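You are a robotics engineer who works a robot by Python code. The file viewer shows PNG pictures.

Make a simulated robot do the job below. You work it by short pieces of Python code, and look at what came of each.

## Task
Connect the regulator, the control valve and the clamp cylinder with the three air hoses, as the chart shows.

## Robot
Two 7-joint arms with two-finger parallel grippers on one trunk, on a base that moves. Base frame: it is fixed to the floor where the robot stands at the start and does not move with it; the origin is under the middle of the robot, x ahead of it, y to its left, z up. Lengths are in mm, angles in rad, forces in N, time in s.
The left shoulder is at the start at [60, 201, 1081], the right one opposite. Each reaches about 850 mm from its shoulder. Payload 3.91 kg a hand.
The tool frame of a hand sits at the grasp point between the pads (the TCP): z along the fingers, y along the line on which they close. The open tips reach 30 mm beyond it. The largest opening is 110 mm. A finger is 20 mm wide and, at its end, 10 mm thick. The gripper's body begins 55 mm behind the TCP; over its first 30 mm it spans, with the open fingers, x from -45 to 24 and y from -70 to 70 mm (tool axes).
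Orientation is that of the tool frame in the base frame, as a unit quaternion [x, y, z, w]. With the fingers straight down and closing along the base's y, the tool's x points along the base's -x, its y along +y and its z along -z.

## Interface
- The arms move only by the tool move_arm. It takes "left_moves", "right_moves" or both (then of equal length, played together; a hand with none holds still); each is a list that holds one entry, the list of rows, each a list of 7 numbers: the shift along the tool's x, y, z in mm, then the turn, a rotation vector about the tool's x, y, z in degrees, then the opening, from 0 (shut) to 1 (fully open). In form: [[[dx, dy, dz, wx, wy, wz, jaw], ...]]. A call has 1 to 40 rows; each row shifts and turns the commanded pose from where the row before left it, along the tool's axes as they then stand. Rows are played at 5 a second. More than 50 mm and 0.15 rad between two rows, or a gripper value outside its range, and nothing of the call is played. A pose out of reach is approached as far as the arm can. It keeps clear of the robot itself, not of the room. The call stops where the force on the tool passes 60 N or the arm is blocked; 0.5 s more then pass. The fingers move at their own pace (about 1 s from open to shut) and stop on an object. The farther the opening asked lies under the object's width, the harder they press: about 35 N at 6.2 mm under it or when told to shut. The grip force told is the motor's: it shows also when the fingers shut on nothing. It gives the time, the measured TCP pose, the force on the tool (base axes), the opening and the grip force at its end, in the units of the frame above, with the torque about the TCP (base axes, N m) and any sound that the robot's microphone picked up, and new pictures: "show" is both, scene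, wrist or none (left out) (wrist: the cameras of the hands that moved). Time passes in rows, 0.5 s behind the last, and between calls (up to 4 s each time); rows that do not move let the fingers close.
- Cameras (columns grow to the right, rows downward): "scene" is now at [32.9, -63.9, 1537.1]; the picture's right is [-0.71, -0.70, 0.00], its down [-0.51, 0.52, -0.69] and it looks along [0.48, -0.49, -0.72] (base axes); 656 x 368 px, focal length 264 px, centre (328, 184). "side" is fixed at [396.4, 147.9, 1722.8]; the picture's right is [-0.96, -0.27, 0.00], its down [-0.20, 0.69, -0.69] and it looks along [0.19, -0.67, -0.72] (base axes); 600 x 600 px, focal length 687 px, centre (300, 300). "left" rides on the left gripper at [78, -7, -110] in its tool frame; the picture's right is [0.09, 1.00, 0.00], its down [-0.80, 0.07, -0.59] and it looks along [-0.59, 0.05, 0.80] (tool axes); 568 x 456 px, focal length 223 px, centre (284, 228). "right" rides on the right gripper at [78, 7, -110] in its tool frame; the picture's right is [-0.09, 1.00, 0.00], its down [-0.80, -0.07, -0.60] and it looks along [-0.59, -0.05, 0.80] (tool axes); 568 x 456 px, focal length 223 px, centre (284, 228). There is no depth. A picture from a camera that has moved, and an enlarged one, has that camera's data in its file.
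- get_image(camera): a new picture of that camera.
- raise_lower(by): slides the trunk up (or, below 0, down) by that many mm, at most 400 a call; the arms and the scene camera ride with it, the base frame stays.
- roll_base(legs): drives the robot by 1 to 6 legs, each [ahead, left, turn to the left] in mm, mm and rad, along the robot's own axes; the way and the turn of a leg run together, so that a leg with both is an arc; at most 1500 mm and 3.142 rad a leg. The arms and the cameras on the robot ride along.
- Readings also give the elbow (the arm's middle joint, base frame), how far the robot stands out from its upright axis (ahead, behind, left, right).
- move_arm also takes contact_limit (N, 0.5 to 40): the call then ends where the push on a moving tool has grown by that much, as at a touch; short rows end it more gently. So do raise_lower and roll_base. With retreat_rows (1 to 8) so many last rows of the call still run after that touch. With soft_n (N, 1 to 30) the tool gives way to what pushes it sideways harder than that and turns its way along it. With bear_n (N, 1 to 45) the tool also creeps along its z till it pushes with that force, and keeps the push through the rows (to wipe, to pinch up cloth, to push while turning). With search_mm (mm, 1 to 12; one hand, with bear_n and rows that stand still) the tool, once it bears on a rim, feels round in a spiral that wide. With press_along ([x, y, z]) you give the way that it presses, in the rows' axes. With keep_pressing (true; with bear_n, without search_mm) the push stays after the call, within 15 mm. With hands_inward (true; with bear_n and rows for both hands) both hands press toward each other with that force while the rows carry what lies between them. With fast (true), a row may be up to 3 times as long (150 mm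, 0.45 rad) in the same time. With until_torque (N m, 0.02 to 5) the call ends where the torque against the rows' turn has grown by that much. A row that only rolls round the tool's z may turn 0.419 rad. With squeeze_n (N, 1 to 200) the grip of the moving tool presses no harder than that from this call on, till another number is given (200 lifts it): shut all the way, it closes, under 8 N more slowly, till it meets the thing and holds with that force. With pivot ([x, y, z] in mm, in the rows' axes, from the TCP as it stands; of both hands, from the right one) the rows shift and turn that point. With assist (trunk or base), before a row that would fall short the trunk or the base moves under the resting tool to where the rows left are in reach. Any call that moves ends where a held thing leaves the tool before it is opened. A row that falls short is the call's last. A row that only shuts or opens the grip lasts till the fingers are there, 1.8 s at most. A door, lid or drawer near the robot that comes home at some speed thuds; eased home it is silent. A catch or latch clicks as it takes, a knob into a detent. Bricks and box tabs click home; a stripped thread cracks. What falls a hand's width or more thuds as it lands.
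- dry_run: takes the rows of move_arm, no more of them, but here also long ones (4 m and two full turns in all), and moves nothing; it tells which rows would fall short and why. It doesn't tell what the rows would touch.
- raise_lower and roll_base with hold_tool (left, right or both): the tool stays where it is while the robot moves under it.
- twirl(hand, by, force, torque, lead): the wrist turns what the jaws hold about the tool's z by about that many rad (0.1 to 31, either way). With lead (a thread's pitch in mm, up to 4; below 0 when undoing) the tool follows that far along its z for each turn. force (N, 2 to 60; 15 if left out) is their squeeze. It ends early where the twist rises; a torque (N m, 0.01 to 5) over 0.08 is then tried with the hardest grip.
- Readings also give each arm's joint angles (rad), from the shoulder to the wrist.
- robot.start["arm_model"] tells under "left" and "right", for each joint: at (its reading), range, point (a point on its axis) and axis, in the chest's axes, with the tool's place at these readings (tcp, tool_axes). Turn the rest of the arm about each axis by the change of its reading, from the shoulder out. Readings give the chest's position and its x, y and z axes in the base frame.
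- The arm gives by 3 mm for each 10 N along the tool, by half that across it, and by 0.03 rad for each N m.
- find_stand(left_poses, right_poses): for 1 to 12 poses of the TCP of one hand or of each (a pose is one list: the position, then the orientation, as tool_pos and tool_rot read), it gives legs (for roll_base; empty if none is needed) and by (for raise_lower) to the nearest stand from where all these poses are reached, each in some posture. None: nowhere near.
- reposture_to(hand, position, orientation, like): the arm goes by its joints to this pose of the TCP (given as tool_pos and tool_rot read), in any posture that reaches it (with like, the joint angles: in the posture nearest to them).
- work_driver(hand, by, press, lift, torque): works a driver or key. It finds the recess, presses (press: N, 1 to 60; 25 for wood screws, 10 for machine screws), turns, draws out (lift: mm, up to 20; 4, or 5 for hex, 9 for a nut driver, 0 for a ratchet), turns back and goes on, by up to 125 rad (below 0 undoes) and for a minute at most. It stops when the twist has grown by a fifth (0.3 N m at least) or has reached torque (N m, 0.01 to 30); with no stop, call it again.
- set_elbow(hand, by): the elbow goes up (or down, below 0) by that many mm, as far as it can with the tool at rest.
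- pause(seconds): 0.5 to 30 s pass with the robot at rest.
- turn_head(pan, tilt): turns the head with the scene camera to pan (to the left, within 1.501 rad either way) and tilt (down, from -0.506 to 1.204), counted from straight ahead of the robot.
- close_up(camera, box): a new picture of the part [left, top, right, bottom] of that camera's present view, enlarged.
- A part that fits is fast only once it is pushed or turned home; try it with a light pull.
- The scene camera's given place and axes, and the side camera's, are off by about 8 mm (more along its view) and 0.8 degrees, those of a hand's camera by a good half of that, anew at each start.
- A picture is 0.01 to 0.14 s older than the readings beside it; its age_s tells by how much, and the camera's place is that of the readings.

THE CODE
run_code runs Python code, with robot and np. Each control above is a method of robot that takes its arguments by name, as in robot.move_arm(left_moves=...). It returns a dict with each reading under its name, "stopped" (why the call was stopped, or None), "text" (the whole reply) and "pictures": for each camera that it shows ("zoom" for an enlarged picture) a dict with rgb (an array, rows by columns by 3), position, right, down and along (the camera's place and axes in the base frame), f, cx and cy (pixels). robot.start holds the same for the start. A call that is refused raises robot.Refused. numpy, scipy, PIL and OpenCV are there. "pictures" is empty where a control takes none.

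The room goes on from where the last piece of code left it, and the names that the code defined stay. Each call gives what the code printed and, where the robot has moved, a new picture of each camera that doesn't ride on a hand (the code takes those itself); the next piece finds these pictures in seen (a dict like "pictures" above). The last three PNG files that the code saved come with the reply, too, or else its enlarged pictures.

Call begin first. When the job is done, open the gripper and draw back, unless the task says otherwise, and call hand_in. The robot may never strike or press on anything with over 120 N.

Request:
begin()

```text
The code runs in /workdir/runs/start0.
time: 0.0
left_tool_pos: [376.1, -37.9, 1191.6]
left_tool_rot: [0.0, 1.0, 0.001, 0.0]
left_contact_force: [-0.5, 1.1, -0.7]
left_torque: [0.02, 0.03, -0.01]
left_finger_gap: 109.9
left_gripper_force: 0.0
left_joint angles: [-0.853, 0.483, -0.059, 1.363, -0.215, 1.552, 0.829]
left_elbow: [160.8, 194.4, 1405.7]
right_tool_pos: [277.4, -426.9, 1164.0]
right_tool_rot: [0.0, 1.0, 0.001, -0.001]
right_contact_force: [-0.3, 0.2, 0.3]
right_torque: [-0.02, -0.01, 0.05]
right_finger_gap: 110.1
right_gripper_force: 0.0
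right_joint angles: [0.6, -0.204, 0.098, 1.719, -0.286, 1.457, -0.494]
right_elbow: [0.6, -278.2, 1404.6]
trunk travel left (down, up): [-525.0, 65.0]
robot x, y, heading: [-0.9, 1.0, -0.002]
stands out: [428.0, 287.0, 298.0, 497.0]
chest position: [1.0, -1.2, 1080.3]
chest axes: [[1.0, 0.0, -0.001], [0.0, 1.0, 0.0009], [0.001, -0.0009, 1.0]]
head pan, tilt: [-0.794, 0.806]
at 0 s; pictures: scene, side
```

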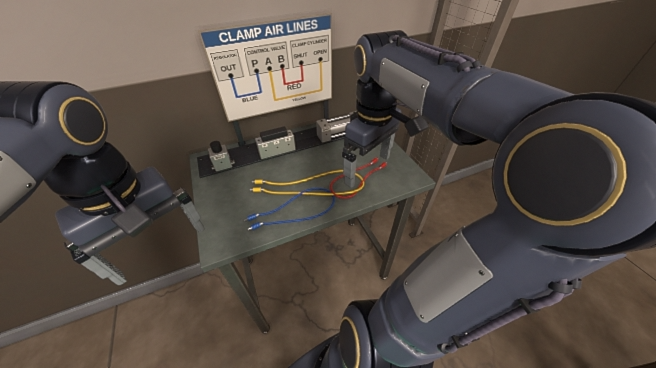

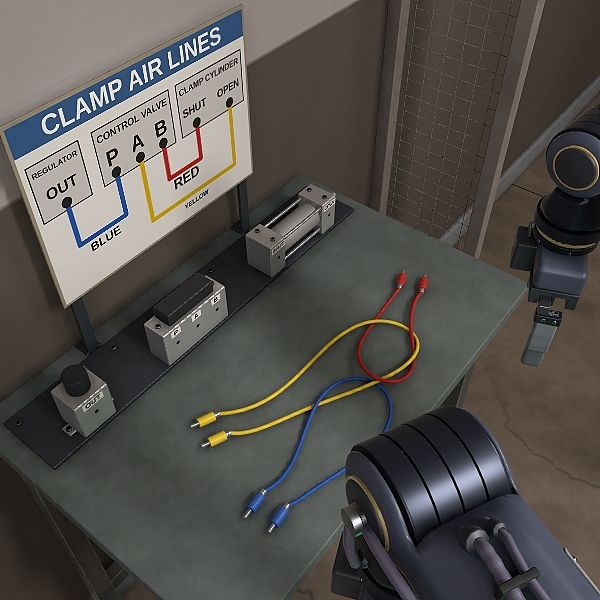

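```python
from PIL import Image
import json
print({k:(v if k not in('pictures','text') else '..') for k,v in robot.start.items()})
def save(p,name):
    Image.fromarray(np.asarray(p['rgb']).astype(np.uint8)).save(name)
for i,b in enumerate([[0,0,300,320],[30,250,250,470],[210,150,380,320]]):
    r=robot.close_up(camera='side',box=b)
    save(r['pictures']['zoom'],f'z{i}.png')
    print({k:v for k,v in r['pictures']['zoom'].items() if k!='rgb'}, r['pictures']['zoom']['rgb'].shape)
```

```text
{'stopped': None, 'text': '..', 'time': 0.0, 'left_tool_pos': [376.1, -37.9, 1191.6], 'left_tool_rot': [0.0, 1.0, 0.001, 0.0], 'left_contact_force': [-0.5, 1.1, -0.7], 'left_torque': [0.02, 0.03, -0.01], 'left_finger_gap': 109.9, 'left_gripper_force': 0.0, 'left_joint angles': [-0.853, 0.483, -0.059, 1.363, -0.215, 1.552, 0.829], 'left_elbow': [160.8, 194.4, 1405.7], 'right_tool_pos': [277.4, -426.9, 1164.0], 'right_tool_rot': [0.0, 1.0, 0.001, -0.001], 'right_contact_force': [-0.3, 0.2, 0.3], 'right_torque': [-0.02, -0.01, 0.05], 'right_finger_gap': 110.1, 'right_gripper_force': 0.0, 'right_joint angles': [0.6, -0.204, 0.098, 1.719, -0.286, 1.457, -0.494], 'right_elbow': [0.6, -278.2, 1404.6], 'trunk travel left (down, up)': [-525.0, 65.0], 'robot x, y, heading': [-0.9, 1.0, -0.002], 'stands out': [428.0, 287.0, 298.0, 497.0], 'chest position': [1.0, -1.2, 1080.3], 'chest axes': [[1.0, 0.0, -0.001], [0.0, 1.0, 0.0009], [0.001, -0.0009, 1.0]], 'head pan, tilt': [-0.794, 0.806], 'pictures': '..', 'arm_model': {'left': {'at': [-0.85312, 0.48311, -0.05917, 1.36275, -0.21502, 1.55107, 0.82833], 'range': [[-2.25147, 2.25147], [-1.46608, 2.05949], [-2.56563, 2.56563], [0.03491, 2.6529], [-2.86234, 2.86234], [-2.00713, 2.00713], [-3.00197, 3.00197]], 'point': [[59.0, 147.1, -151.0], [58.9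, 202.4, 0.1], [89.8, 199.9, 96.7], [161.8, 194.2, 321.9], [229.3, 120.6, 320.2], [372.6, -35.7, 316.3], [372.7, -35.8, 246.3]], 'axis': [[-0.001, 0.3438, 0.9391], [0.7535, 0.6176, -0.2253], [-0.3045, 0.0242, -0.9522], [0.7177, 0.663, -0.2127], [-0.6756, 0.7371, 0.018], [0.7372, 0.6757, 0.0006], [-0.0016, 0.0009, 1.0]], 'slides': [False, False, False, False, False, False, False], 'tcp': [372.9, -35.9, 111.3], 'tool_axes': [[-1.0, 0.0006, -0.0016], [0.0006, 1.0, -0.0009], [0.0016, -0.0009, -1.0]]}, 'right': {'at': [0.60004, -0.20508, 0.09721, 1.7188, -0.28711, 1.45805, -0.49463], 'range': [[-2.25147, 2.25147], [-1.46608, 2.05949], [-2.56563, 2.56563], [0.03491, 2.6529], [-2.86234, 2.86234], [-2.00713, 2.00713], [-3.00197, 3.00197]], 'point': [[59.0, -145.4, -150.8], [58.9, -200.4, 0.5], [41.8, -223.4, 97.7], [1.8, -277.1, 324.7], [89.1, -324.2, 313.6], [274.6, -424.3, 289.9], [274.7, -424.4, 219.9]], 'axis': [[0.001, 0.342, -0.9397], [0.5643, 0.7756, 0.2829], [-0.169, -0.2269, 0.9592], [0.4832, 0.8291, 0.2813], [0.8746, -0.4719, -0.1113], [0.4748, 0.8801, -0.0002], [0.001, -0.0007, -1.0]], 'slides': [False, False, False, False, False, False, False], 'tcp': [274.9, -424.5, 84.9], 'tool_axes': [[-1.0, 0.0002, -0.001], [0.0002, 1.0, -0.0007], [0.001, -0.0007, -1.0]]}}}
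{'position': array([ 396.4,  147.9, 1722.8]), 'right': array([-0.9626, -0.2711,  0.    ]), 'down': array([-0.1954,  0.6939, -0.693 ]), 'along': array([ 0.1879, -0.667 , -0.7209]), 'f': 1288.0, 'cx': 562.5, 'cy': 562.5, 'age_s': 0.132} (600, 600, 3)
{'position': array([ 396.4,  147.9, 1722.8]), 'right': array([-0.9626, -0.2711,  0.    ]), 'down': array([-0.1954,  0.6939, -0.693 ]), 'along': array([ 0.1879, -0.667 , -0.7209]), 'f': 1873.4, 'cx': 736.4, 'cy': 136.4, 'age_s': 0.132} (600, 600, 3)
{'position': array([ 396.4,  147.9, 1722.8]), 'right': array([-0.9626, -0.2711,  0.    ]), 'down': array([-0.1954,  0.6939, -0.693 ]), 'along': array([ 0.1879, -0.667 , -0.7209]), 'f': 2424.5, 'cx': 317.6, 'cy': 529.4, 'age_s': 0.132} (600, 600, 3)
at 0 s; pictures: z0.png, z1.png, z2.png
```

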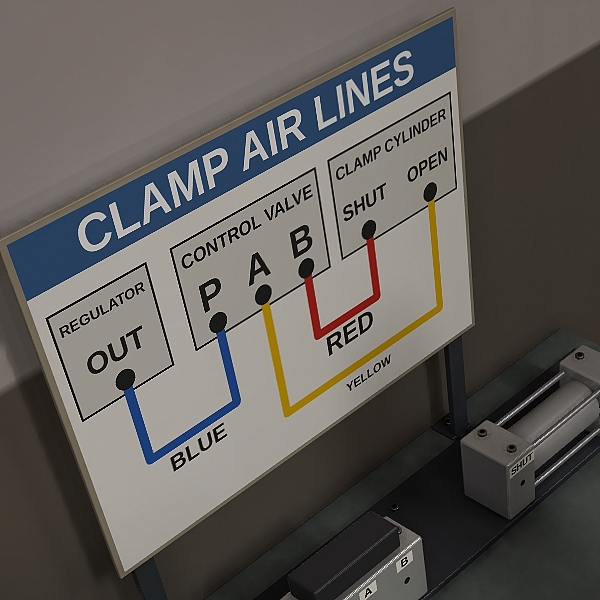

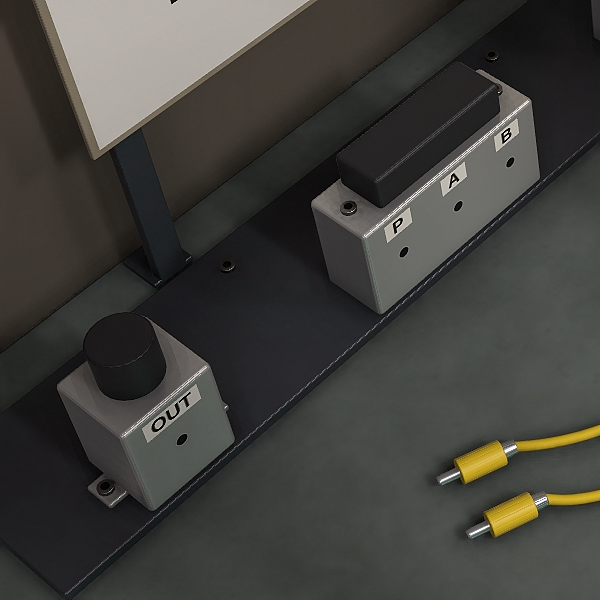

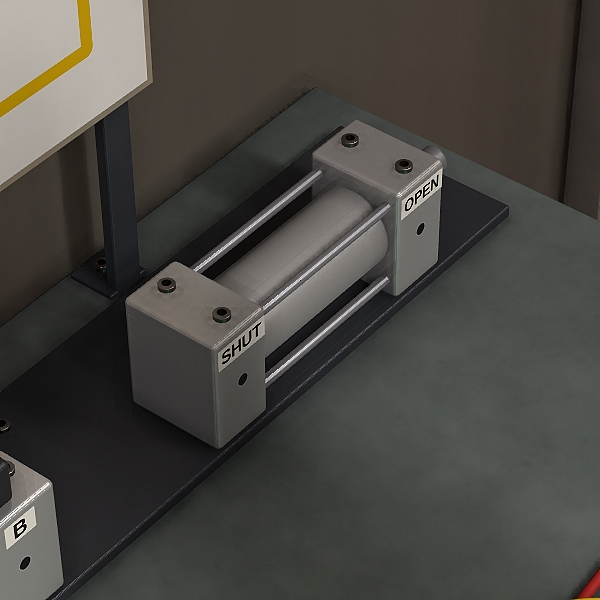

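```python
for i,(c,b) in enumerate([('side',[170,250,470,550]),('side',[320,260,460,400]),('scene',[180,100,440,280])]):
    r=robot.close_up(camera=c,box=b)
    save(r['pictures']['zoom'],f'z{i}.png')
    print({k:v for k,v in r['pictures']['zoom'].items() if k!='rgb'}, r['pictures']['zoom']['rgb'].shape)
```

```text
{'position': array([ 396.4,  147.9, 1722.8]), 'right': array([-0.9626, -0.2711,  0.    ]), 'down': array([-0.1954,  0.6939, -0.693 ]), 'along': array([ 0.1879, -0.667 , -0.7209]), 'f': 1373.9, 'cx': 260.0, 'cy': 100.0, 'age_s': 0.132} (600, 600, 3)
{'position': array([ 396.4,  147.9, 1722.8]), 'right': array([-0.9626, -0.2711,  0.    ]), 'down': array([-0.1954,  0.6939, -0.693 ]), 'along': array([ 0.1879, -0.667 , -0.7209]), 'f': 2944.0, 'cx': -85.7, 'cy': 171.4, 'age_s': 0.132} (600, 600, 3)
{'position': array([  32.9,  -63.9, 1537.1]), 'right': array([-7.137e-01, -7.004e-01,  1.000e-04]), 'down': array([-0.5059,  0.5155, -0.6916]), 'along': array([ 0.4844, -0.4937, -0.7223]), 'f': 539.9, 'cx': 364.8, 'cy': 171.7, 'age_s': 0.111} (368, 656, 3)
at 0 s; pictures: z0.png, z1.png, z2.png
```

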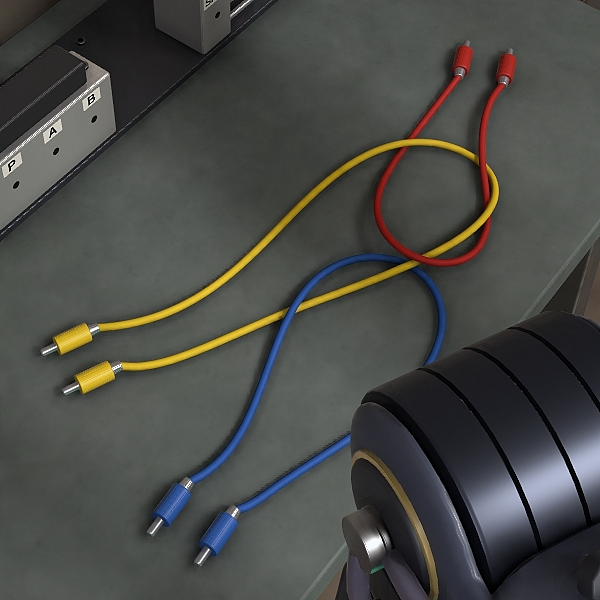

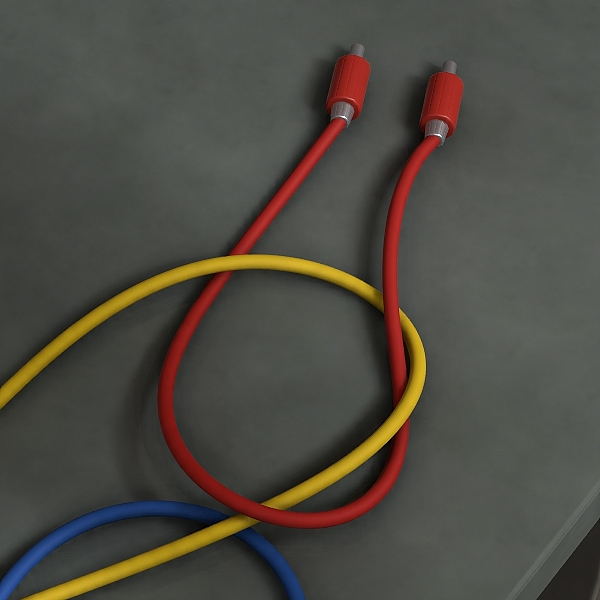

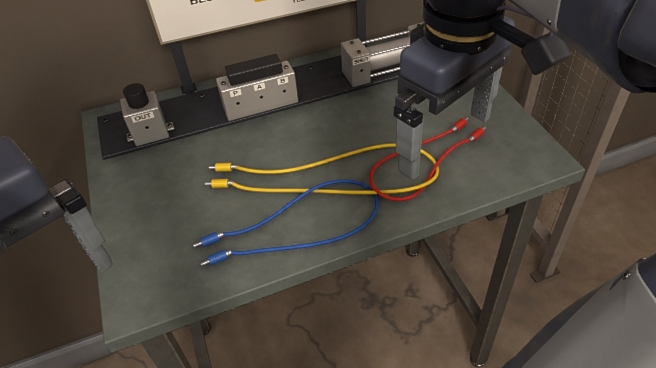

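```python
from scipy.spatial.transform import Rotation as Rot
np.set_printoptions(precision=1,suppress=True,linewidth=150)
def ray(p,u,v):
    d=np.array(p['along'])+np.array(p['right'])*(u-p['cx'])/p['f']+np.array(p['down'])*(v-p['cy'])/p['f']
    return np.array(p['position'],float),d/np.linalg.norm(d)
def tri(rays):
    A=np.zeros((3,3));b=np.zeros(3)
    for o,d in rays:
        M=np.eye(3)-np.outer(d,d);A+=M;b+=M@o
    x=np.linalg.solve(A,b)
    return x,[round(float(np.linalg.norm(np.cross(x-o,d))),1) for o,d in rays]
def onz(p,u,v,z):
    o,d=ray(p,u,v);return o+d*(z-o[2])/d[2]
def proj(p,X):
    d=np.array(X,float)-np.array(p['position']);z=d@np.array(p['along'])
    return np.array([p['cx']+p['f']*(d@np.array(p['right']))/z,p['cy']+p['f']*(d@np.array(p['down']))/z])
SC=robot.close_up(camera='scene',box=[180,100,440,280])['pictures']['zoom']
SD=robot.start['pictures']['side']
pts={'OUT':((146,128),(97,411)),'P':((238,104),(178,343)),'A':((261,100),(198,326)),'B':((284,95),(217,309)),'SHUT':((360,67),(279,257)),
'y1':((222,167),(207,419)),'y2':((219,184),(218,439)),'b1':((208,240),(257,501)),'b2':((217,258),(280,515)),'r1':((461,123),(402,279)),'r2':((478,133),(423,283)),
'corner':((583,170),(527,285))}
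for k,(a,b) in pts.items():
    print(k,tri([ray(SC,*a),ray(SD,*b)]))
```

```text
OUT (array([ 833. , -317.4,  889.2]), [8.8, 8.8])
P (array([ 774.4, -476.3,  883.3]), [6.3, 6.3])
A (array([ 757.8, -519.1,  880. ]), [8.2, 8.2])
B (array([ 742. , -564. ,  877.2]), [9.4, 9.4])
SHUT (array([ 676.1, -706.6,  895.9]), [1.7, 1.7])
y1 (array([ 688. , -372. ,  850.9]), [7.9, 7.9])
y2 (array([ 660.9, -345.8,  847.1]), [8.0, 8.0])
b1 (array([ 573.3, -264.8,  848.4]), [9.9, 9.9])
b2 (array([ 537.7, -256. ,  843.8]), [9.8, 9.8])
r1 (array([ 460.7, -771. ,  837.8]), [1.7, 1.7])
r2 (array([ 422. , -775.6,  833.1]), [1.9, 1.9])
corner (array([ 233.1, -852.7,  807.5]), [0.1, 0.1])
at 0 s; pictures: 008_zoom.png
```

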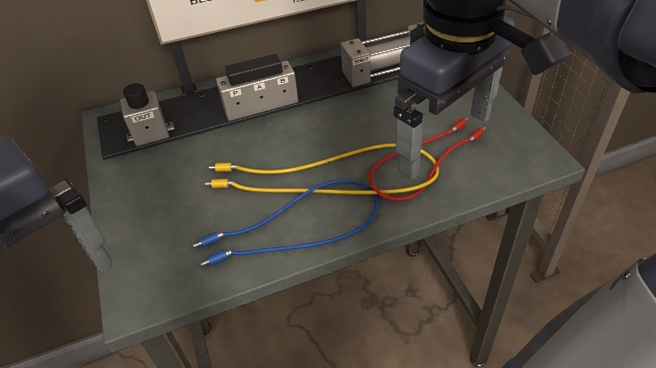

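```python
S0=robot.start['pictures']['scene']
for z in (820,840):
    print(z)
    for n,uv in dict(nl=(104,345),nr=(583,170),fl=(80,112)).items():
        print(n,onz(SC,*uv,z))
    for n,uv in dict(nr=(527,285),fr=(298,176),n2=(290,598)).items():
        print('side',n,onz(SD,*uv,z))
a=robot.get_image(camera='left')['pictures']['left'];b=robot.get_image(camera='right')['pictures']['right']
save(a,'l.png');save(b,'r.png')
print(a['position'],a['along'])
```

```text
820
nl [539.2 -56.2 820. ]
nr [ 229.6 -839.1  820. ]
fl [1050.8 -265.1  820. ]
side nr [ 235.3 -839.3  820. ]
side fr [  738.8 -1051.4   820. ]
side n2 [ 499.9 -172.   820. ]
840
nl [525.1 -56.4 840. ]
nr [ 224.1 -817.4  840. ]
fl [1022.4 -259.5  840. ]
side nr [ 238.9 -817.4  840. ]
side fr [  731.2 -1024.8   840. ]
side n2 [ 497.6 -164.9  840. ]
[ 297.   -44.3 1300.7] [ 0.6  0.1 -0.8]
at 0 s; pictures: l.png, r.png
```

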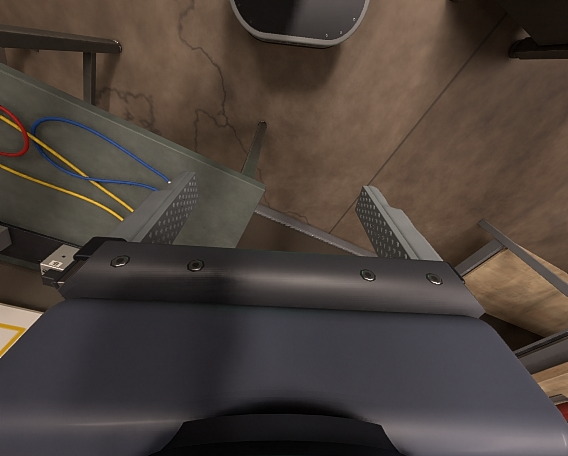

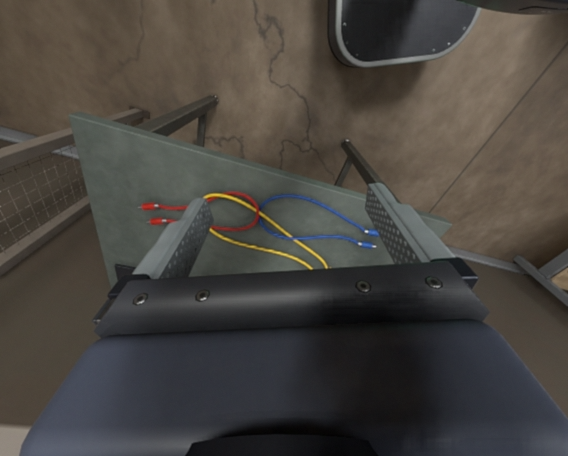

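```python
print('post foot',onz(S0,413,238,0),'legs',onz(S0,266,332,0),onz(S0,383,279,0))
print('base corner in right cam',onz(b,335,60,200),onz(b,440,55,200))
print('post in right cam',onz(b,140,113,0),onz(b,213,99,0),onz(b,346,142,0))
r=robot.turn_head(pan=-1.4,tilt=0.9)
save(r['pictures']['scene'],'s.png')
```

```text
post foot [  302.1 -1156.1     0. ] legs [ 543.2 -119.8    0. ] [ 276.3 -782.7    0. ]
base corner in right cam [ 206.8 -221.   200. ] [226.7 176.9 200. ]
post in right cam [  338.7 -1170.8    -0. ] [ 310.5 -780.7    0. ] [ 578.2 -106.3    0. ]
at 1 s; pictures: scene, side, s.png
```

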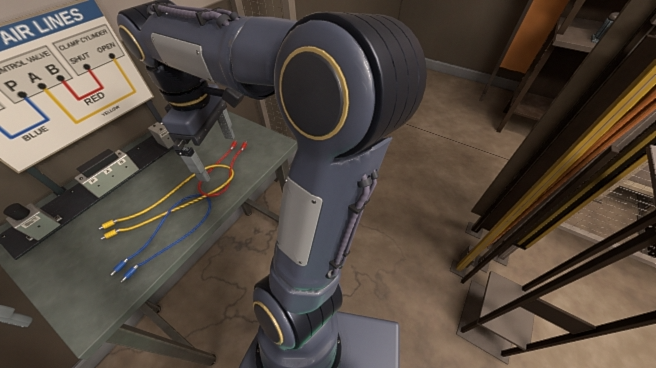

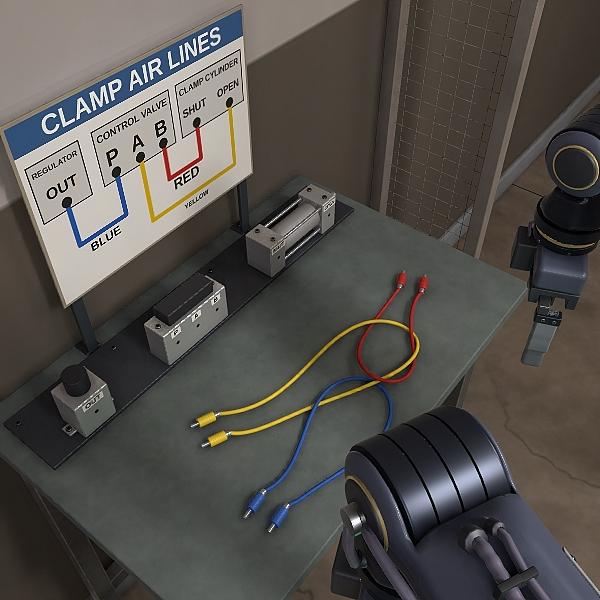

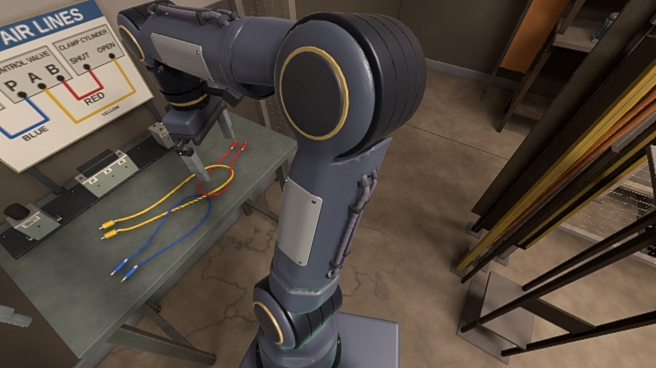

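```python
p=r['pictures']['scene']
for uv in [(460,325),(490,272),(450,270),(398,322)]: print(uv,onz(p,*uv,0),onz(p,*uv,250))
```

```text
(460, 325) [-643.3 -474.7    0. ] [-540.5 -410.5  250. ]
(490, 272) [-853.7 -793.4    0. ] [-716.5 -677.2  250. ]
(450, 270) [-624.5 -765.6    0. ] [-524.7 -653.9  250. ]
(398, 322) [-325.9 -433.8    0. ] [-274.9 -376.3  250. ]
at 1 s; pictures: none, as the robot has not moved
```

```python
r=robot.roll_base(legs=[[0,0,-0.365],[165,-276,0]])
print(r['text'])
r=robot.turn_head(pan=0,tilt=0.85)
```

```text
time: 5.0
left_tool_pos: [389.5, -489.4, 1190.6]
left_tool_rot: [0.184, 0.983, 0.001, -0.001]
left_contact_force: [0.5, 0.2, 0.2]
left_torque: [0.02, 0.01, 0.0]
left_finger_gap: 109.9
left_gripper_force: 0.0
left_joint angles: [-0.852, 0.485, -0.059, 1.361, -0.215, 1.552, 0.827]
left_elbow: [278.1, -197.2, 1403.1]
right_tool_pos: [157.9, -815.5, 1163.4]
right_tool_rot: [0.184, 0.983, 0.002, -0.002]
right_contact_force: [0.2, 0.2, -0.3]
right_torque: [0.02, -0.01, 0.02]
right_finger_gap: 110.1
right_gripper_force: 0.0
right_joint angles: [0.6, -0.202, 0.098, 1.717, -0.286, 1.461, -0.494]
right_elbow: [-40.0, -577.3, 1405.0]
trunk travel left (down, up): [-525.0, 65.0]
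robot x, y, heading: [53.8, -313.9, -0.375]
stands out: [429.0, 287.0, 298.0, 497.0]
chest position: [55.6, -317.3, 1081.3]
chest axes: [[0.9321, -0.3622, -0.0012], [0.3622, 0.9321, 0.0012], [0.0007, -0.0016, 1.0]]
head pan, tilt: [-1.398, 0.899]
at 7 s; pictures: scene, side
```

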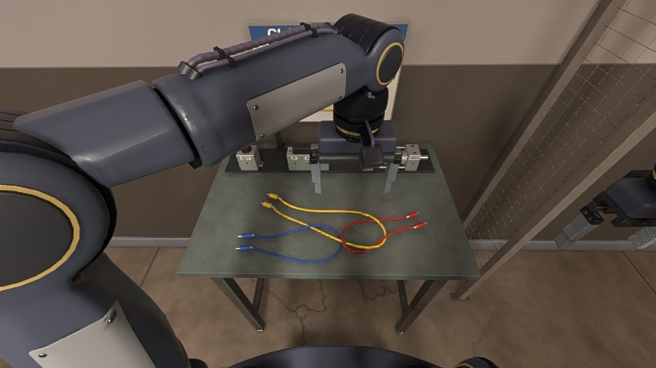

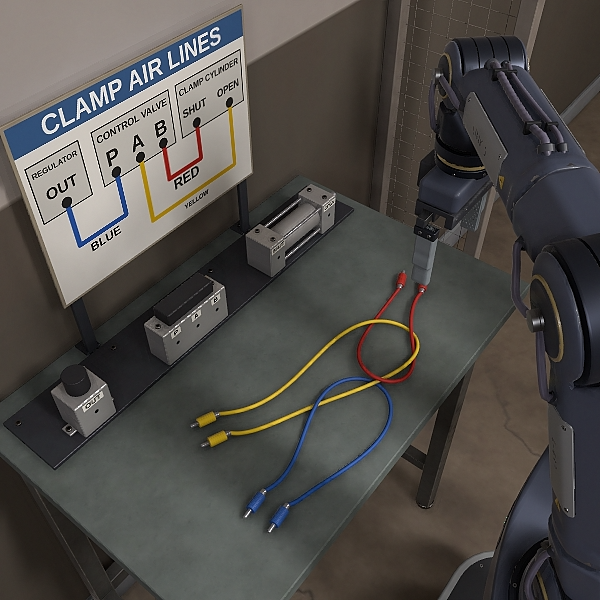

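```python
TH=-0.367
RT=Rot.from_euler('z',TH).as_matrix(); OT=np.array([381.,-443.,0])
def W(p): return OT+RT@np.array(p,float)
def T(p): return RT.T@(np.array(p,float)-OT)
last=dict(r)
def upd(r):
    global last
    if 'left_tool_pos' in r: last=dict(r)
    return r
def pose(h):
    return np.array(last[h+'_tool_pos'],float),Rot.from_quat(last[h+'_tool_rot']).as_matrix()
R0=np.array([[-1,0,0],[0,1,0],[0,0,-1.]])
def ori(yaw=0,tilt=0,roll=0):
    # bench frame. yaw: direction of tool -x; tilt: fingers lean forward (hand body back)
    return RT@Rot.from_euler('z',yaw,degrees=True).as_matrix()@Rot.from_euler('x',roll,degrees=True).as_matrix()@Rot.from_euler('y',-tilt,degrees=True).as_matrix()@R0
JAW={'left':1.0,'right':1.0}
def rows_between(p0,Ra,p1,Rb,jaw,step=30,astep=0.12,n=None):
    rv=Rot.from_matrix(Ra.T@Rb).as_rotvec()
    if n is None: n=int(max(1,np.ceil(np.linalg.norm(p1-p0)/step),np.ceil(np.linalg.norm(rv)/astep)))
    rows=[]
    for i in range(n):
        Ri=Ra@Rot.from_rotvec(rv*i/n).as_matrix()
        rows.append([float(x) for x in list(Ri.T@(p1-p0)/n)+list(np.degrees(rv/n))+[jaw]])
    return rows
def path_rows(h,way,jaw=None,step=30,astep=0.12):
    p,R=pose(h);rows=[]
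    if jaw is None: jaw=JAW[h]
    for q,Rq in way:
        q=p if q is None else W(q); Rq=R if Rq is None else Rq
        rows+=rows_between(p,R,q,Rq,jaw,step,astep);p,R=q,Rq
    return rows
def info(h):
    p,R=pose(h)
    M=RT.T@R@R0.T
    e=Rot.from_matrix(M).as_euler('ZXY',degrees=True)
    print(h,'T',T(p),'yaw/tilt/roll',np.array([e[0],-e[2],e[1]]),'F',RT.T@np.array(last[h+'_contact_force']),'gap',last[h+'_finger_gap'],'gf',last[h+'_gripper_force'],'stop',last.get('stopped'),{k:v for k,v in last.items() if 'sound' in k or 'heard' in k})
def go(h,way,jaw=None,step=30,astep=0.12,quiet=False,**kw):
    if jaw is not None: JAW[h]=jaw
    rows=path_rows(h,way,jaw,step,astep)
    for i in range(0,len(rows),40):
        r=upd(robot.move_arm(**{h+'_moves':[rows[i:i+40]]},**kw))
        if r['stopped']: break
    if not quiet: info(h)
    return r
def dry(h,way):
    rows=path_rows(h,way,step=200,astep=0.5)
    print(robot.dry_run(**{h+'_moves':[rows]})['text'])
def cam(c,name=None):
    p=robot.get_image(camera=c)['pictures'][c]
    if name: save(p,name)
    return p
def zoom(c,box,name=None):
    p=robot.close_up(camera=c,box=[int(round(x)) for x in box])['pictures']['zoom']
    if name: save(p,name)
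    return p
info('left');info('right')
dry('left',[([150,260,1080],ori(0,25))])
dry('right',[([150,-260,1080],ori(0,25))])
```

```text
left T [  25.2  -39.4 1190.6] yaw/tilt/roll [-0.2 -0.1  0.1] F [ 0.3  0.3 -0.6] gap 109.9 gf 0.2 stop None {}
right T [ -74.  -426.  1164.3] yaw/tilt/roll [-0.2 -0.   0.1] F [ 0.2  0.1 -0.3] gap 110.1 gf 0.0 stop None {}
every row is in reach
every row is in reach
at 7 s; pictures: scene, side
```

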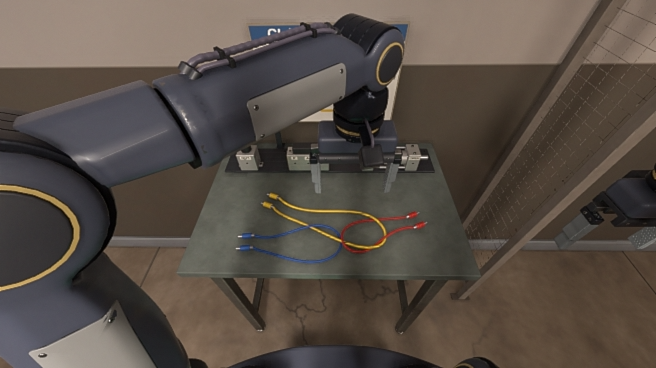

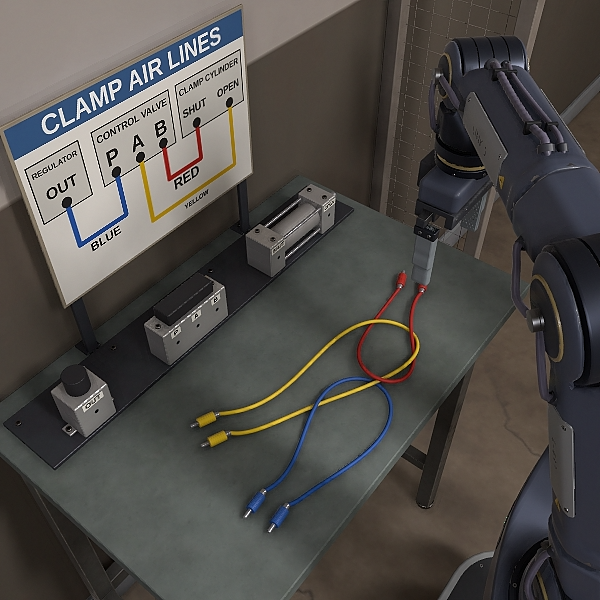

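```python
go('left',[([120,220,1150],ori(0,15)),([200,200,1030],ori(0,25))])
go('right',[([60,-260,1150],ori(0,15)),([200,-200,1030],ori(0,25))])
L1=cam('left','l.png');R1=cam('right','r.png')
print(last['left_joint angles'],last['right_joint angles'],last['left_elbow'],last['right_elbow'])
```

```text
left T [ 198.9  201.4 1031.4] yaw/tilt/roll [-0.1 25.   0.1] F [ 0.3 -0.8 -0.4] gap 109.9 gf 0.1 stop None {}
right T [ 198.8 -200.4 1031.4] yaw/tilt/roll [-0.3 24.8  0.2] F [-0.7 -0.5  0.8] gap 110.1 gf 0.0 stop None {}
[-0.344, 0.459, -0.3, 1.73, -0.422, 0.588, 0.33] [0.187, 0.482, 0.41, 1.717, -0.883, 0.757, 0.665] [335.4, -148.5, 1380.4] [130.9, -700.9, 1350.1]
at 15 s; pictures: scene, side, l.png, r.png
```

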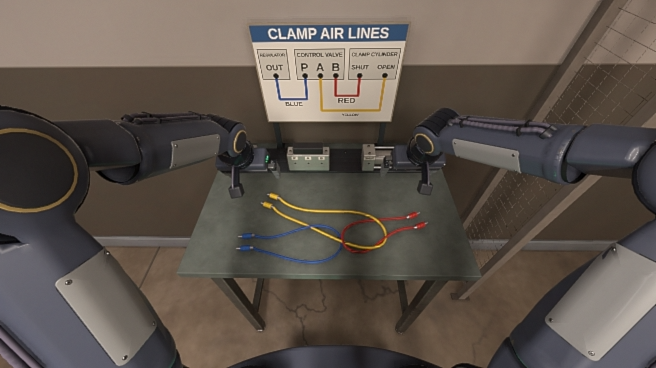

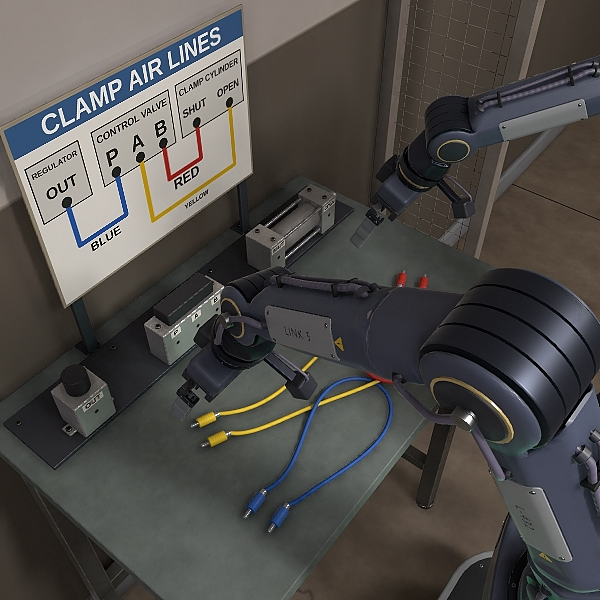

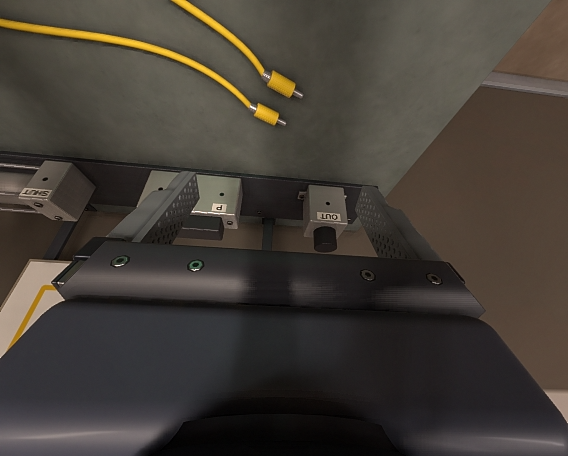

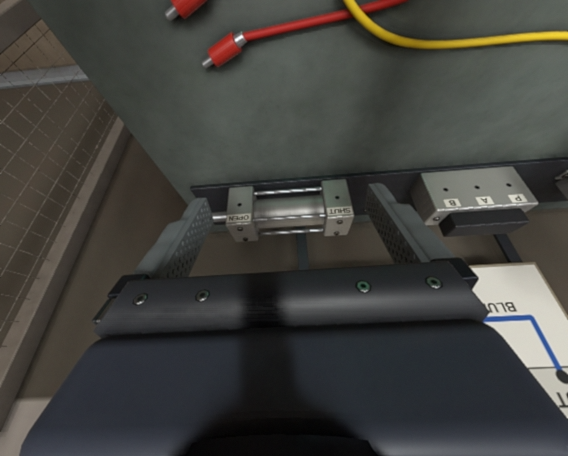

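```python
for k,(a,b) in dict(P=((222,195),(508,183)),B=((161,188),(445,189)),SHUT=((46,179),(337,198))).items():
    x,e=tri([ray(L1,*a),ray(R1,*b)]);print(k,T(x),e)
for h,p in (('left',L1),('right',R1)):
    q,R=pose(h)
    print(h,R.T@(p['position']-q),[np.round(R.T@p[k],4).tolist() for k in('right','down','along')],p['f'],p['cx'],p['cy'])
z1=zoom('left',[180,160,360,260],'z0.png');z2=zoom('right',[200,160,380,260],'z1.png')
z3=zoom('left',[230,50,330,140],'z2.png')
print(z1['rgb'].shape,z1['f'],z1['cx'],z1['cy'])
```

```text
P [359.  116.2 898.5] [1.2, 1.2]
B [357.2  27.6 898.4] [3.5, 3.5]
SHUT [ 353.8 -129.3  900.9] [3.8, 3.8]
left [  78.4   -6.  -109.8] [[0.086, 0.9963, 0.0037], [-0.8011, 0.0713, -0.5942], [-0.5923, 0.0482, 0.8043]] 223.2 284.0 228.0
right [  77.2    7.3 -110. ] [[-0.0861, 0.9962, 0.0003], [-0.8017, -0.0692, -0.5938], [-0.5915, -0.0514, 0.8047]] 223.2 284.0 228.0
(456, 568, 3) 704.4 328.2 284.8
at 15 s; pictures: z0.png, z1.png, z2.png
```

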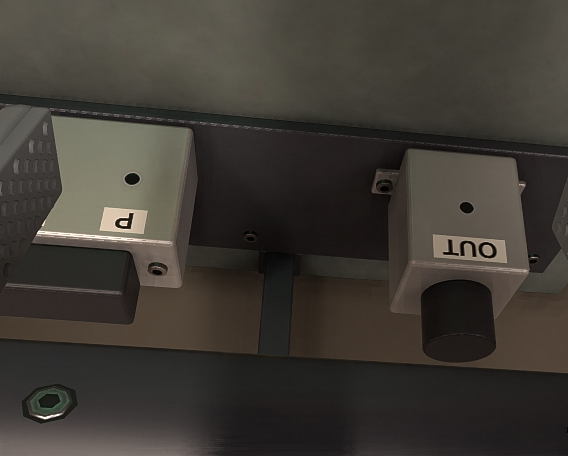

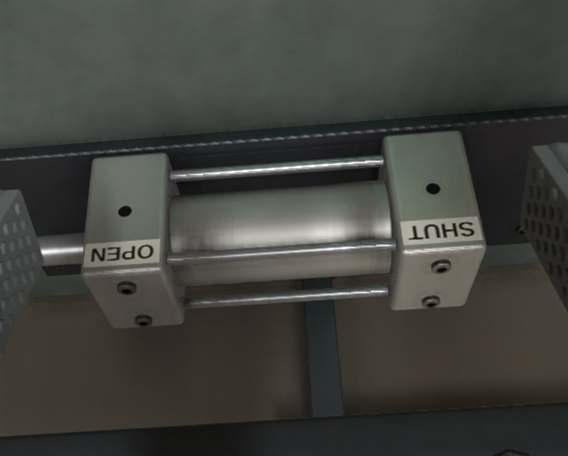

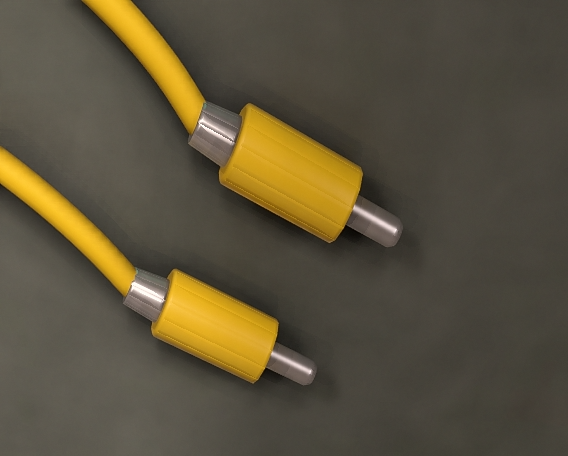

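```python
import cv2
PORT={'OUT':np.array([360,278,899.]),'P':np.array([359,116,899.]),'A':np.array([358,72,899.]),'B':np.array([357,28,899.]),'SHUT':np.array([354,-129,900.]),'OPEN':np.array([353,-275,900.])}
o,d=ray(L1,326,202);o=T(o);d=RT.T@d;PORT['OUT']=o+d*(899-o[2])/d[2]
o,d=ray(R1,240,205);o=T(o);d=RT.T@d;PORT['OPEN']=o+d*(900-o[2])/d[2]
print(PORT)
def boxaround(u,v,w=95,h=76,Wd=568,Ht=456):
    l=min(max(u-w/2,0),Wd-w);t=min(max(v-h/2,0),Ht-h);return [l,t,l+w,t+h]
def find_hole(z,X,diam=6.5,maxoff=9):
    g=cv2.cvtColor(np.asarray(z['rgb']).astype(np.uint8),cv2.COLOR_RGB2GRAY).astype(np.float32)
    g=cv2.GaussianBlur(g,(0,0),1.0)
    uv=proj(z,X);dist=(np.array(X)-z['position'])@z['along'];s=z['f']/dist
    best=None
    k=int(diam*s*2.2)|1
    bg=cv2.morphologyEx(g,cv2.MORPH_CLOSE,cv2.getStructuringElement(cv2.MORPH_ELLIPSE,(k,k)))
    m=((g<0.6*bg)&(bg>45)).astype(np.uint8)
    cs,_=cv2.findContours(m,cv2.RETR_EXTERNAL,cv2.CHAIN_APPROX_NONE)
    for c in cs:
        A=cv2.contourArea(c);A0=np.pi*(diam*s/2)**2
        if not(0.3*A0<A<1.8*A0) or len(c)<8: continue
        (x,y),(a,b),an=cv2.fitEllipse(c)
        if abs(A/(np.pi*a*b/4)-1)>0.06 or min(a,b)/max(a,b)<0.4: continue
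        off=np.hypot(x-uv[0],y-uv[1])/s
        if off<maxoff and (best is None or off<best[0]): best=(off,x+0.5,y+0.5,max(a,b)/s)
    return best
OBS=[];CROPS=[]
def observe(h,names=None):
    full=cam(h);q,R=pose(h);out=[]
    for n in (names or PORT):
        X=W(PORT[n])
        if (X-full['position'])@full['along']<30: continue
        u,v=proj(full,X)
        if not(10<u<558 and 10<v<262): continue
        z=zoom(h,boxaround(u,v));b=find_hole(z,X)
        if b is None: continue
        OBS.append(dict(h=h,n=n,x=(b[1]-z['cx'])/z['f'],y=(b[2]-z['cy'])/z['f'],cam={k:np.array(full[k]) for k in('position','right','down','along')},q=q,R=R))
        im=np.asarray(z['rgb']).astype(np.uint8)
        c=cv2.getRectSubPix(im,(90,90),(b[1]-.5,b[2]-.5));cv2.circle(c,(45,45),1,(255,0,0),-1);cv2.putText(c,n,(2,12),0,0.4,(255,255,0));CROPS.append(c)
        out.append((n,round(b[0],1),round(b[3],1)))
    print(h,out)
def sheet(name,crops,n=10):
    cr=list(crops)
    while len(cr)%n: cr.append(np.zeros_like(cr[0]))
    Image.fromarray(np.vstack([np.hstack(cr[i:i+n]) for i in range(0,len(cr),n)])).save(name)
observe('left');observe('right')
go('right',[([100,-330,1080],ori(0,25))],quiet=True)
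for p,y,t in [([290,270,990],0,35),([280,180,980],0,40),([290,80,985],0,35),([290,150,1000],-30,30),([290,120,1000],35,30),([250,180,960],0,55),([330,180,1030],0,12)]:
    go('left',[(p,ori(y,t))]);robot.pause(seconds=0.5);upd(robot.pause(seconds=0.5));observe('left')
sheet('c.png',CROPS)
```

```text
{'OUT': array([353.9, 272.9, 899. ]), 'P': array([359., 116., 899.]), 'A': array([358.,  72., 899.]), 'B': array([357.,  28., 899.]), 'SHUT': array([ 354., -129.,  900.]), 'OPEN': array([ 359.4, -275.9,  900. ])}
left [('OUT', np.float64(3.5), np.float64(6.6)), ('P', np.float64(2.5), np.float64(7.0)), ('B', np.float64(2.7), np.float64(7.6)), ('SHUT', np.float64(3.9), np.float64(8.5))]
right [('P', np.float64(3.8), np.float64(8.1)), ('A', np.float64(3.9), np.float64(7.8)), ('B', np.float64(4.2), np.float64(7.5)), ('SHUT', np.float64(3.8), np.float64(6.7)), ('OPEN', np.float64(0.9), np.float64(6.8))]
left T [290.6 268.6 989.2] yaw/tilt/roll [-0.2 35.1 -0.2] F [-0.8 -0.4  0.6] gap 109.9 gf 0.1 stop None {}
left [('OUT', np.float64(6.9), np.float64(6.5)), ('P', np.float64(5.5), np.float64(7.4)), ('A', np.float64(5.6), np.float64(7.7)), ('B', np.float64(5.7), np.float64(8.0))]
left T [281.  180.8 980.4] yaw/tilt/roll [ 0.1 39.7 -0.2] F [ 0.3  0.7 -0.3] gap 109.9 gf 0.0 stop None {}
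left [('OUT', np.float64(1.3), np.float64(6.5)), ('P', np.float64(5.4), np.float64(7.0)), ('A', np.float64(5.4), np.float64(7.1)), ('B', np.float64(5.3), np.float64(7.4))]
left T [287.4  82.1 984.9] yaw/tilt/roll [ 0.2 35.3  0.3] F [ 0.1 -0.2  0.2] gap 109.9 gf 0.0 stop None {}
left [('OUT', np.float64(8.6), np.float64(6.8)), ('P', np.float64(4.8), np.float64(6.8)), ('A', np.float64(4.4), np.float64(6.8)), ('B', np.float64(4.1), np.float64(6.9)), ('SHUT', np.float64(4.6), np.float64(7.9))]
left T [ 291.3  148.8 1000. ] yaw/tilt/roll [-30.3  30.2  -0.2] F [-0.4  0.   0.1] gap 109.9 gf 0.1 stop None {}
left [('OUT', np.float64(8.0), np.float64(8.7)), ('P', np.float64(4.7), np.float64(7.0)), ('A', np.float64(4.4), np.float64(6.8)), ('B', np.float64(4.0), np.float64(6.7))]
left T [288.6 119.4 999.9] yaw/tilt/roll [35.1 30.   0.2] F [ 0.6 -0.1 -0.5] gap 109.9 gf 0.1 stop None {}
left [('P', np.float64(6.3), np.float64(7.2)), ('A', np.float64(5.7), np.float64(7.9)), ('B', np.float64(5.1), np.float64(8.9))]
left T [251.1 179.2 960.3] yaw/tilt/roll [-0.1 54.7 -0.2] F [-0.2 -0.6 -0.3] gap 109.9 gf 0.1 stop None {}
left [('OUT', np.float64(4.8), np.float64(6.5)), ('P', np.float64(6.9), np.float64(7.0)), ('A', np.float64(6.9), np.float64(7.0)), ('B', np.float64(6.8), np.float64(7.2))]
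left T [ 329.5  181.3 1031.1] yaw/tilt/roll [-0.3 12.3  0.2] F [0.1 1.4 0.2] gap 109.9 gf 0.0 stop None {}
left [('P', np.float64(1.1), np.float64(7.0)), ('A', np.float64(1.0), np.float64(7.3)), ('B', np.float64(1.0), np.float64(7.7))]
at 37 s; pictures: scene, side, c.png
```

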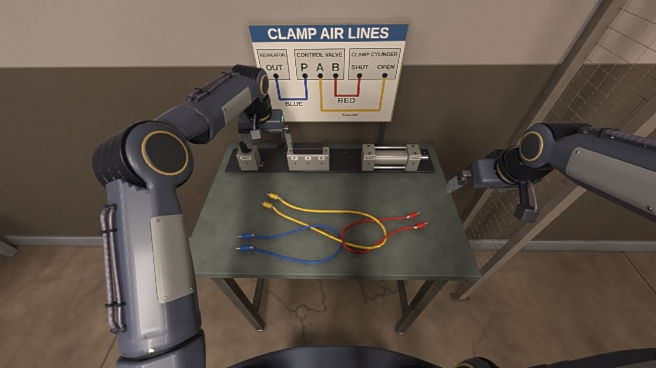

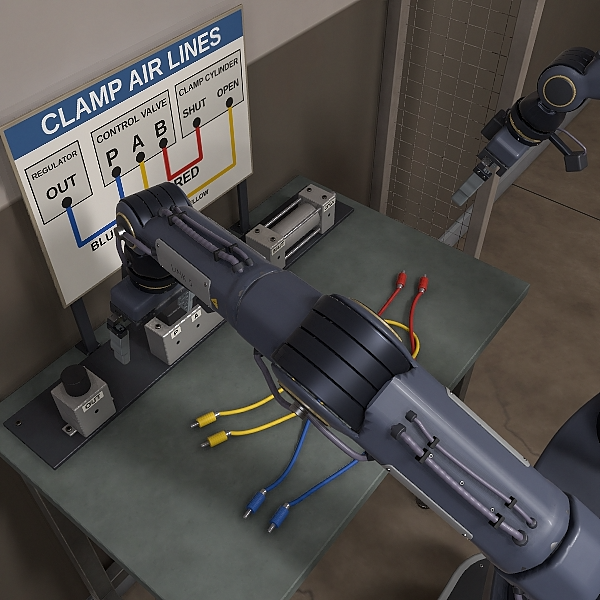

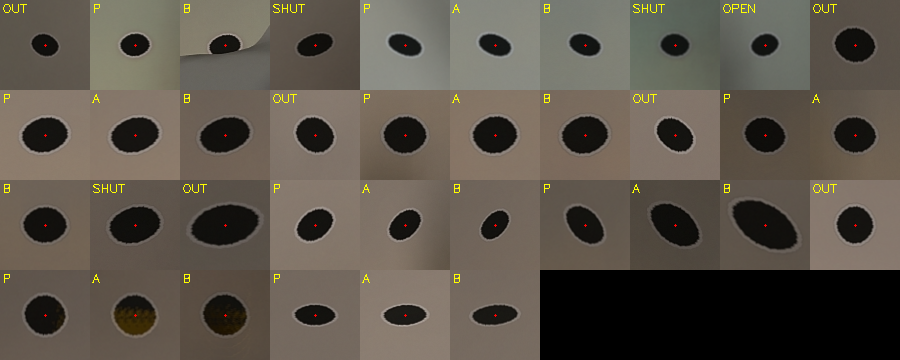

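```python
del OBS[2]
go('left',[([100,330,1080],ori(0,25))],quiet=True)
CROPS=[]
for p,y,t in [([280,-270,990],0,35),([270,-200,980],0,40),([290,-130,990],0,30),([280,-50,985],0,38),([280,50,985],0,35),([280,-60,1000],30,30),([280,-120,1000],-35,30),([240,-190,960],0,55),([320,-200,1040],0,12)]:
    go('right',[(p,ori(y,t))]);upd(robot.pause(seconds=0.5));observe('right')
sheet('c.png',CROPS)
from scipy.optimize import least_squares
names=list(PORT)
def camfix(c,par):
    M=np.array([c['right'],c['down'],c['along']]).T
    U,_,Vt=np.linalg.svd(M);M=U@Vt
    return np.array(c['position'])+M@par[:3],M@Rot.from_rotvec(par[3:6]).as_matrix()
def res(x,full=False):
    out=[]
    for o in OBS:
        par=x[0:6] if o['h']=='left' else x[6:12]
        C,M=camfix(o['cam'],par);i=names.index(o['n'])
        d=M.T@(W(x[12+3*i:15+3*i])-C)
        out+=[d[0]-o['x']*d[2],d[1]-o['y']*d[2]]
    if full: return np.array(out).reshape(-1,2)
    return np.array(out+list(x[0:3]/10)+list(x[6:9]/10)+list(x[3:6]*50)+list(x[9:12]*50))
x0=np.concatenate([np.zeros(12)]+[PORT[n] for n in names])
s=least_squares(res,x0,loss='soft_l1',f_scale=0.8);x=s.x
print(x[:3],np.degrees(x[3:6]).round(2).tolist(),x[6:9],np.degrees(x[9:12]).round(2).tolist());print(x[12:].reshape(-1,3))
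e=res(x,True);print('rms',e.std());print(e.T)
```

```text
right T [ 278.3 -268.9  990.6] yaw/tilt/roll [-0.  35.2  0. ] F [-0.1  0.4 -1. ] gap 110.1 gf 0.1 stop None {}
right [('SHUT', np.float64(6.3), np.float64(7.0)), ('OPEN', np.float64(2.5), np.float64(6.8))]
right T [ 270.5 -202.1  980.4] yaw/tilt/roll [-0.1 40.1 -0. ] F [ 0.2 -0.3  0.5] gap 110.1 gf 0.0 stop None {}
right [('A', np.float64(8.6), np.float64(7.5)), ('B', np.float64(8.5), np.float64(7.3)), ('SHUT', np.float64(6.0), np.float64(6.7)), ('OPEN', np.float64(2.5), np.float64(6.8))]
right T [ 290.1 -129.1  989.4] yaw/tilt/roll [-0.1 30.2  0.1] F [ 0.5  0.2 -0.6] gap 110.1 gf 0.0 stop None {}
right [('P', np.float64(3.8), np.float64(8.0)), ('A', np.float64(3.9), np.float64(7.6)), ('B', np.float64(4.0), np.float64(7.3)), ('SHUT', np.float64(4.1), np.float64(6.6)), ('OPEN', np.float64(1.6), np.float64(7.1))]
right T [280.5 -49.7 986.1] yaw/tilt/roll [-0.1 37.6 -0.1] F [0.1 0.3 0.3] gap 110.1 gf 0.0 stop None {}
right [('P', np.float64(3.8), np.float64(7.2)), ('A', np.float64(3.8), np.float64(6.9)), ('B', np.float64(4.0), np.float64(6.7)), ('SHUT', np.float64(6.3), np.float64(6.6)), ('OPEN', np.float64(2.9), np.float64(7.2))]
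right T [279.1  48.4 984.7] yaw/tilt/roll [-0.2 35.1  0.2] F [ 0.  -0.9  0.1] gap 110.1 gf 0.1 stop None {}
right [('P', np.float64(6.6), np.float64(6.8)), ('A', np.float64(7.2), np.float64(6.6)), ('B', np.float64(7.9), np.float64(6.6))]
right T [ 281.6  -61.  1000.3] yaw/tilt/roll [30.5 30.6 -0.2] F [0.  0.5 0. ] gap 110.1 gf 0.2 stop None {}
right [('A', np.float64(5.2), np.float64(6.4)), ('B', np.float64(5.2), np.float64(6.4)), ('SHUT', np.float64(5.6), np.float64(7.4))]
right T [ 280.4 -118.  1001.6] yaw/tilt/roll [-35.   29.8  -0. ] F [ 0.9  0.5 -0.1] gap 110.1 gf 0.1 stop None {}
right [('B', np.float64(4.4), np.float64(10.5)), ('SHUT', np.float64(6.1), np.float64(6.9)), ('OPEN', np.float64(2.4), np.float64(6.5))]
right T [ 238.2 -191.6  958.8] yaw/tilt/roll [-0.1 55.   0.1] F [-0.4  0.2  0.4] gap 110.1 gf 0.0 stop None {}
right [('A', np.float64(4.5), np.float64(7.0)), ('B', np.float64(4.2), np.float64(6.9)), ('SHUT', np.float64(1.4), np.float64(6.6)), ('OPEN', np.float64(1.6), np.float64(6.7))]
right T [ 321.1 -198.7 1040. ] yaw/tilt/roll [ 0.  11.9 -0.4] F [ 0.3 -0.1  0.2] gap 110.1 gf 0.0 stop None {}
right [('SHUT', np.float64(7.9), np.float64(6.7)), ('OPEN', np.float64(1.5), np.float64(6.8))]
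[1.9 9.6 2.5] [0.32, 0.54, 0.06] [ 1.   0.2 -1. ] [-0.03, -0.77, 0.14]
[[ 374.1  286.3  896.6]
 [ 370.1  119.9  897.5]
 [ 369.4   74.6  897.6]
 [ 368.1   29.6  897.8]
 [ 364.3 -130.4  897.9]
 [ 360.7 -280.5  897.8]]
rms 0.88601509134295
[[ 0.2 -0.2  0.1 -0.  -0.6 -0.2  0.   0.4  0.3 -0.5 -0.5 -0.8 -1.  -0.3 -0.1  0.1  0.   0.4  0.3  0.6  0.8 -0.4 -0.2 -0.2 -0.2 -0.7 -0.9 -0.6  0.3
   1.2  1.6  2.1  0.2  0.1  0.1  0.4 -0.4  1.3  1.3  0.6  0.3 -1.2 -1.9 -1.6 -1.3 -0.5  0.7 -0.1 -0.  -0.2  0.1  0.2  0.   0.3  0.3  0.3 -0.5 -0.3
  -0.1  0.2  0.1  0.2 -0.2 -0.1  0.4  0.2]
 [ 0.4  0.2 -0.5  0.   0.3  0.2  0.  -0.4 -0.1 -0.1  0.1 -0.1  0.9  1.1  1.2  1.1  0.1  0.3  0.5  0.4 -0.1 -2.  -1.8 -1.6 -1.7  0.1  0.1 -0.  -0.1
   0.1  0.2  0.1 -0.4 -0.1 -0.4 -0.1  0.2 -2.8 -2.7 -2.6 -2.8  0.8  1.1  1.1  1.2  1.  -0.2  0.2  0.2  0.3  0.1 -2.  -1.7 -1.7  0.2  0.2 -0.   1.9
   1.9  1.6 -0.3 -0.2 -0.1 -0.2 -0.2 -0.4]]
at 58 s; pictures: scene, side, c.png
```

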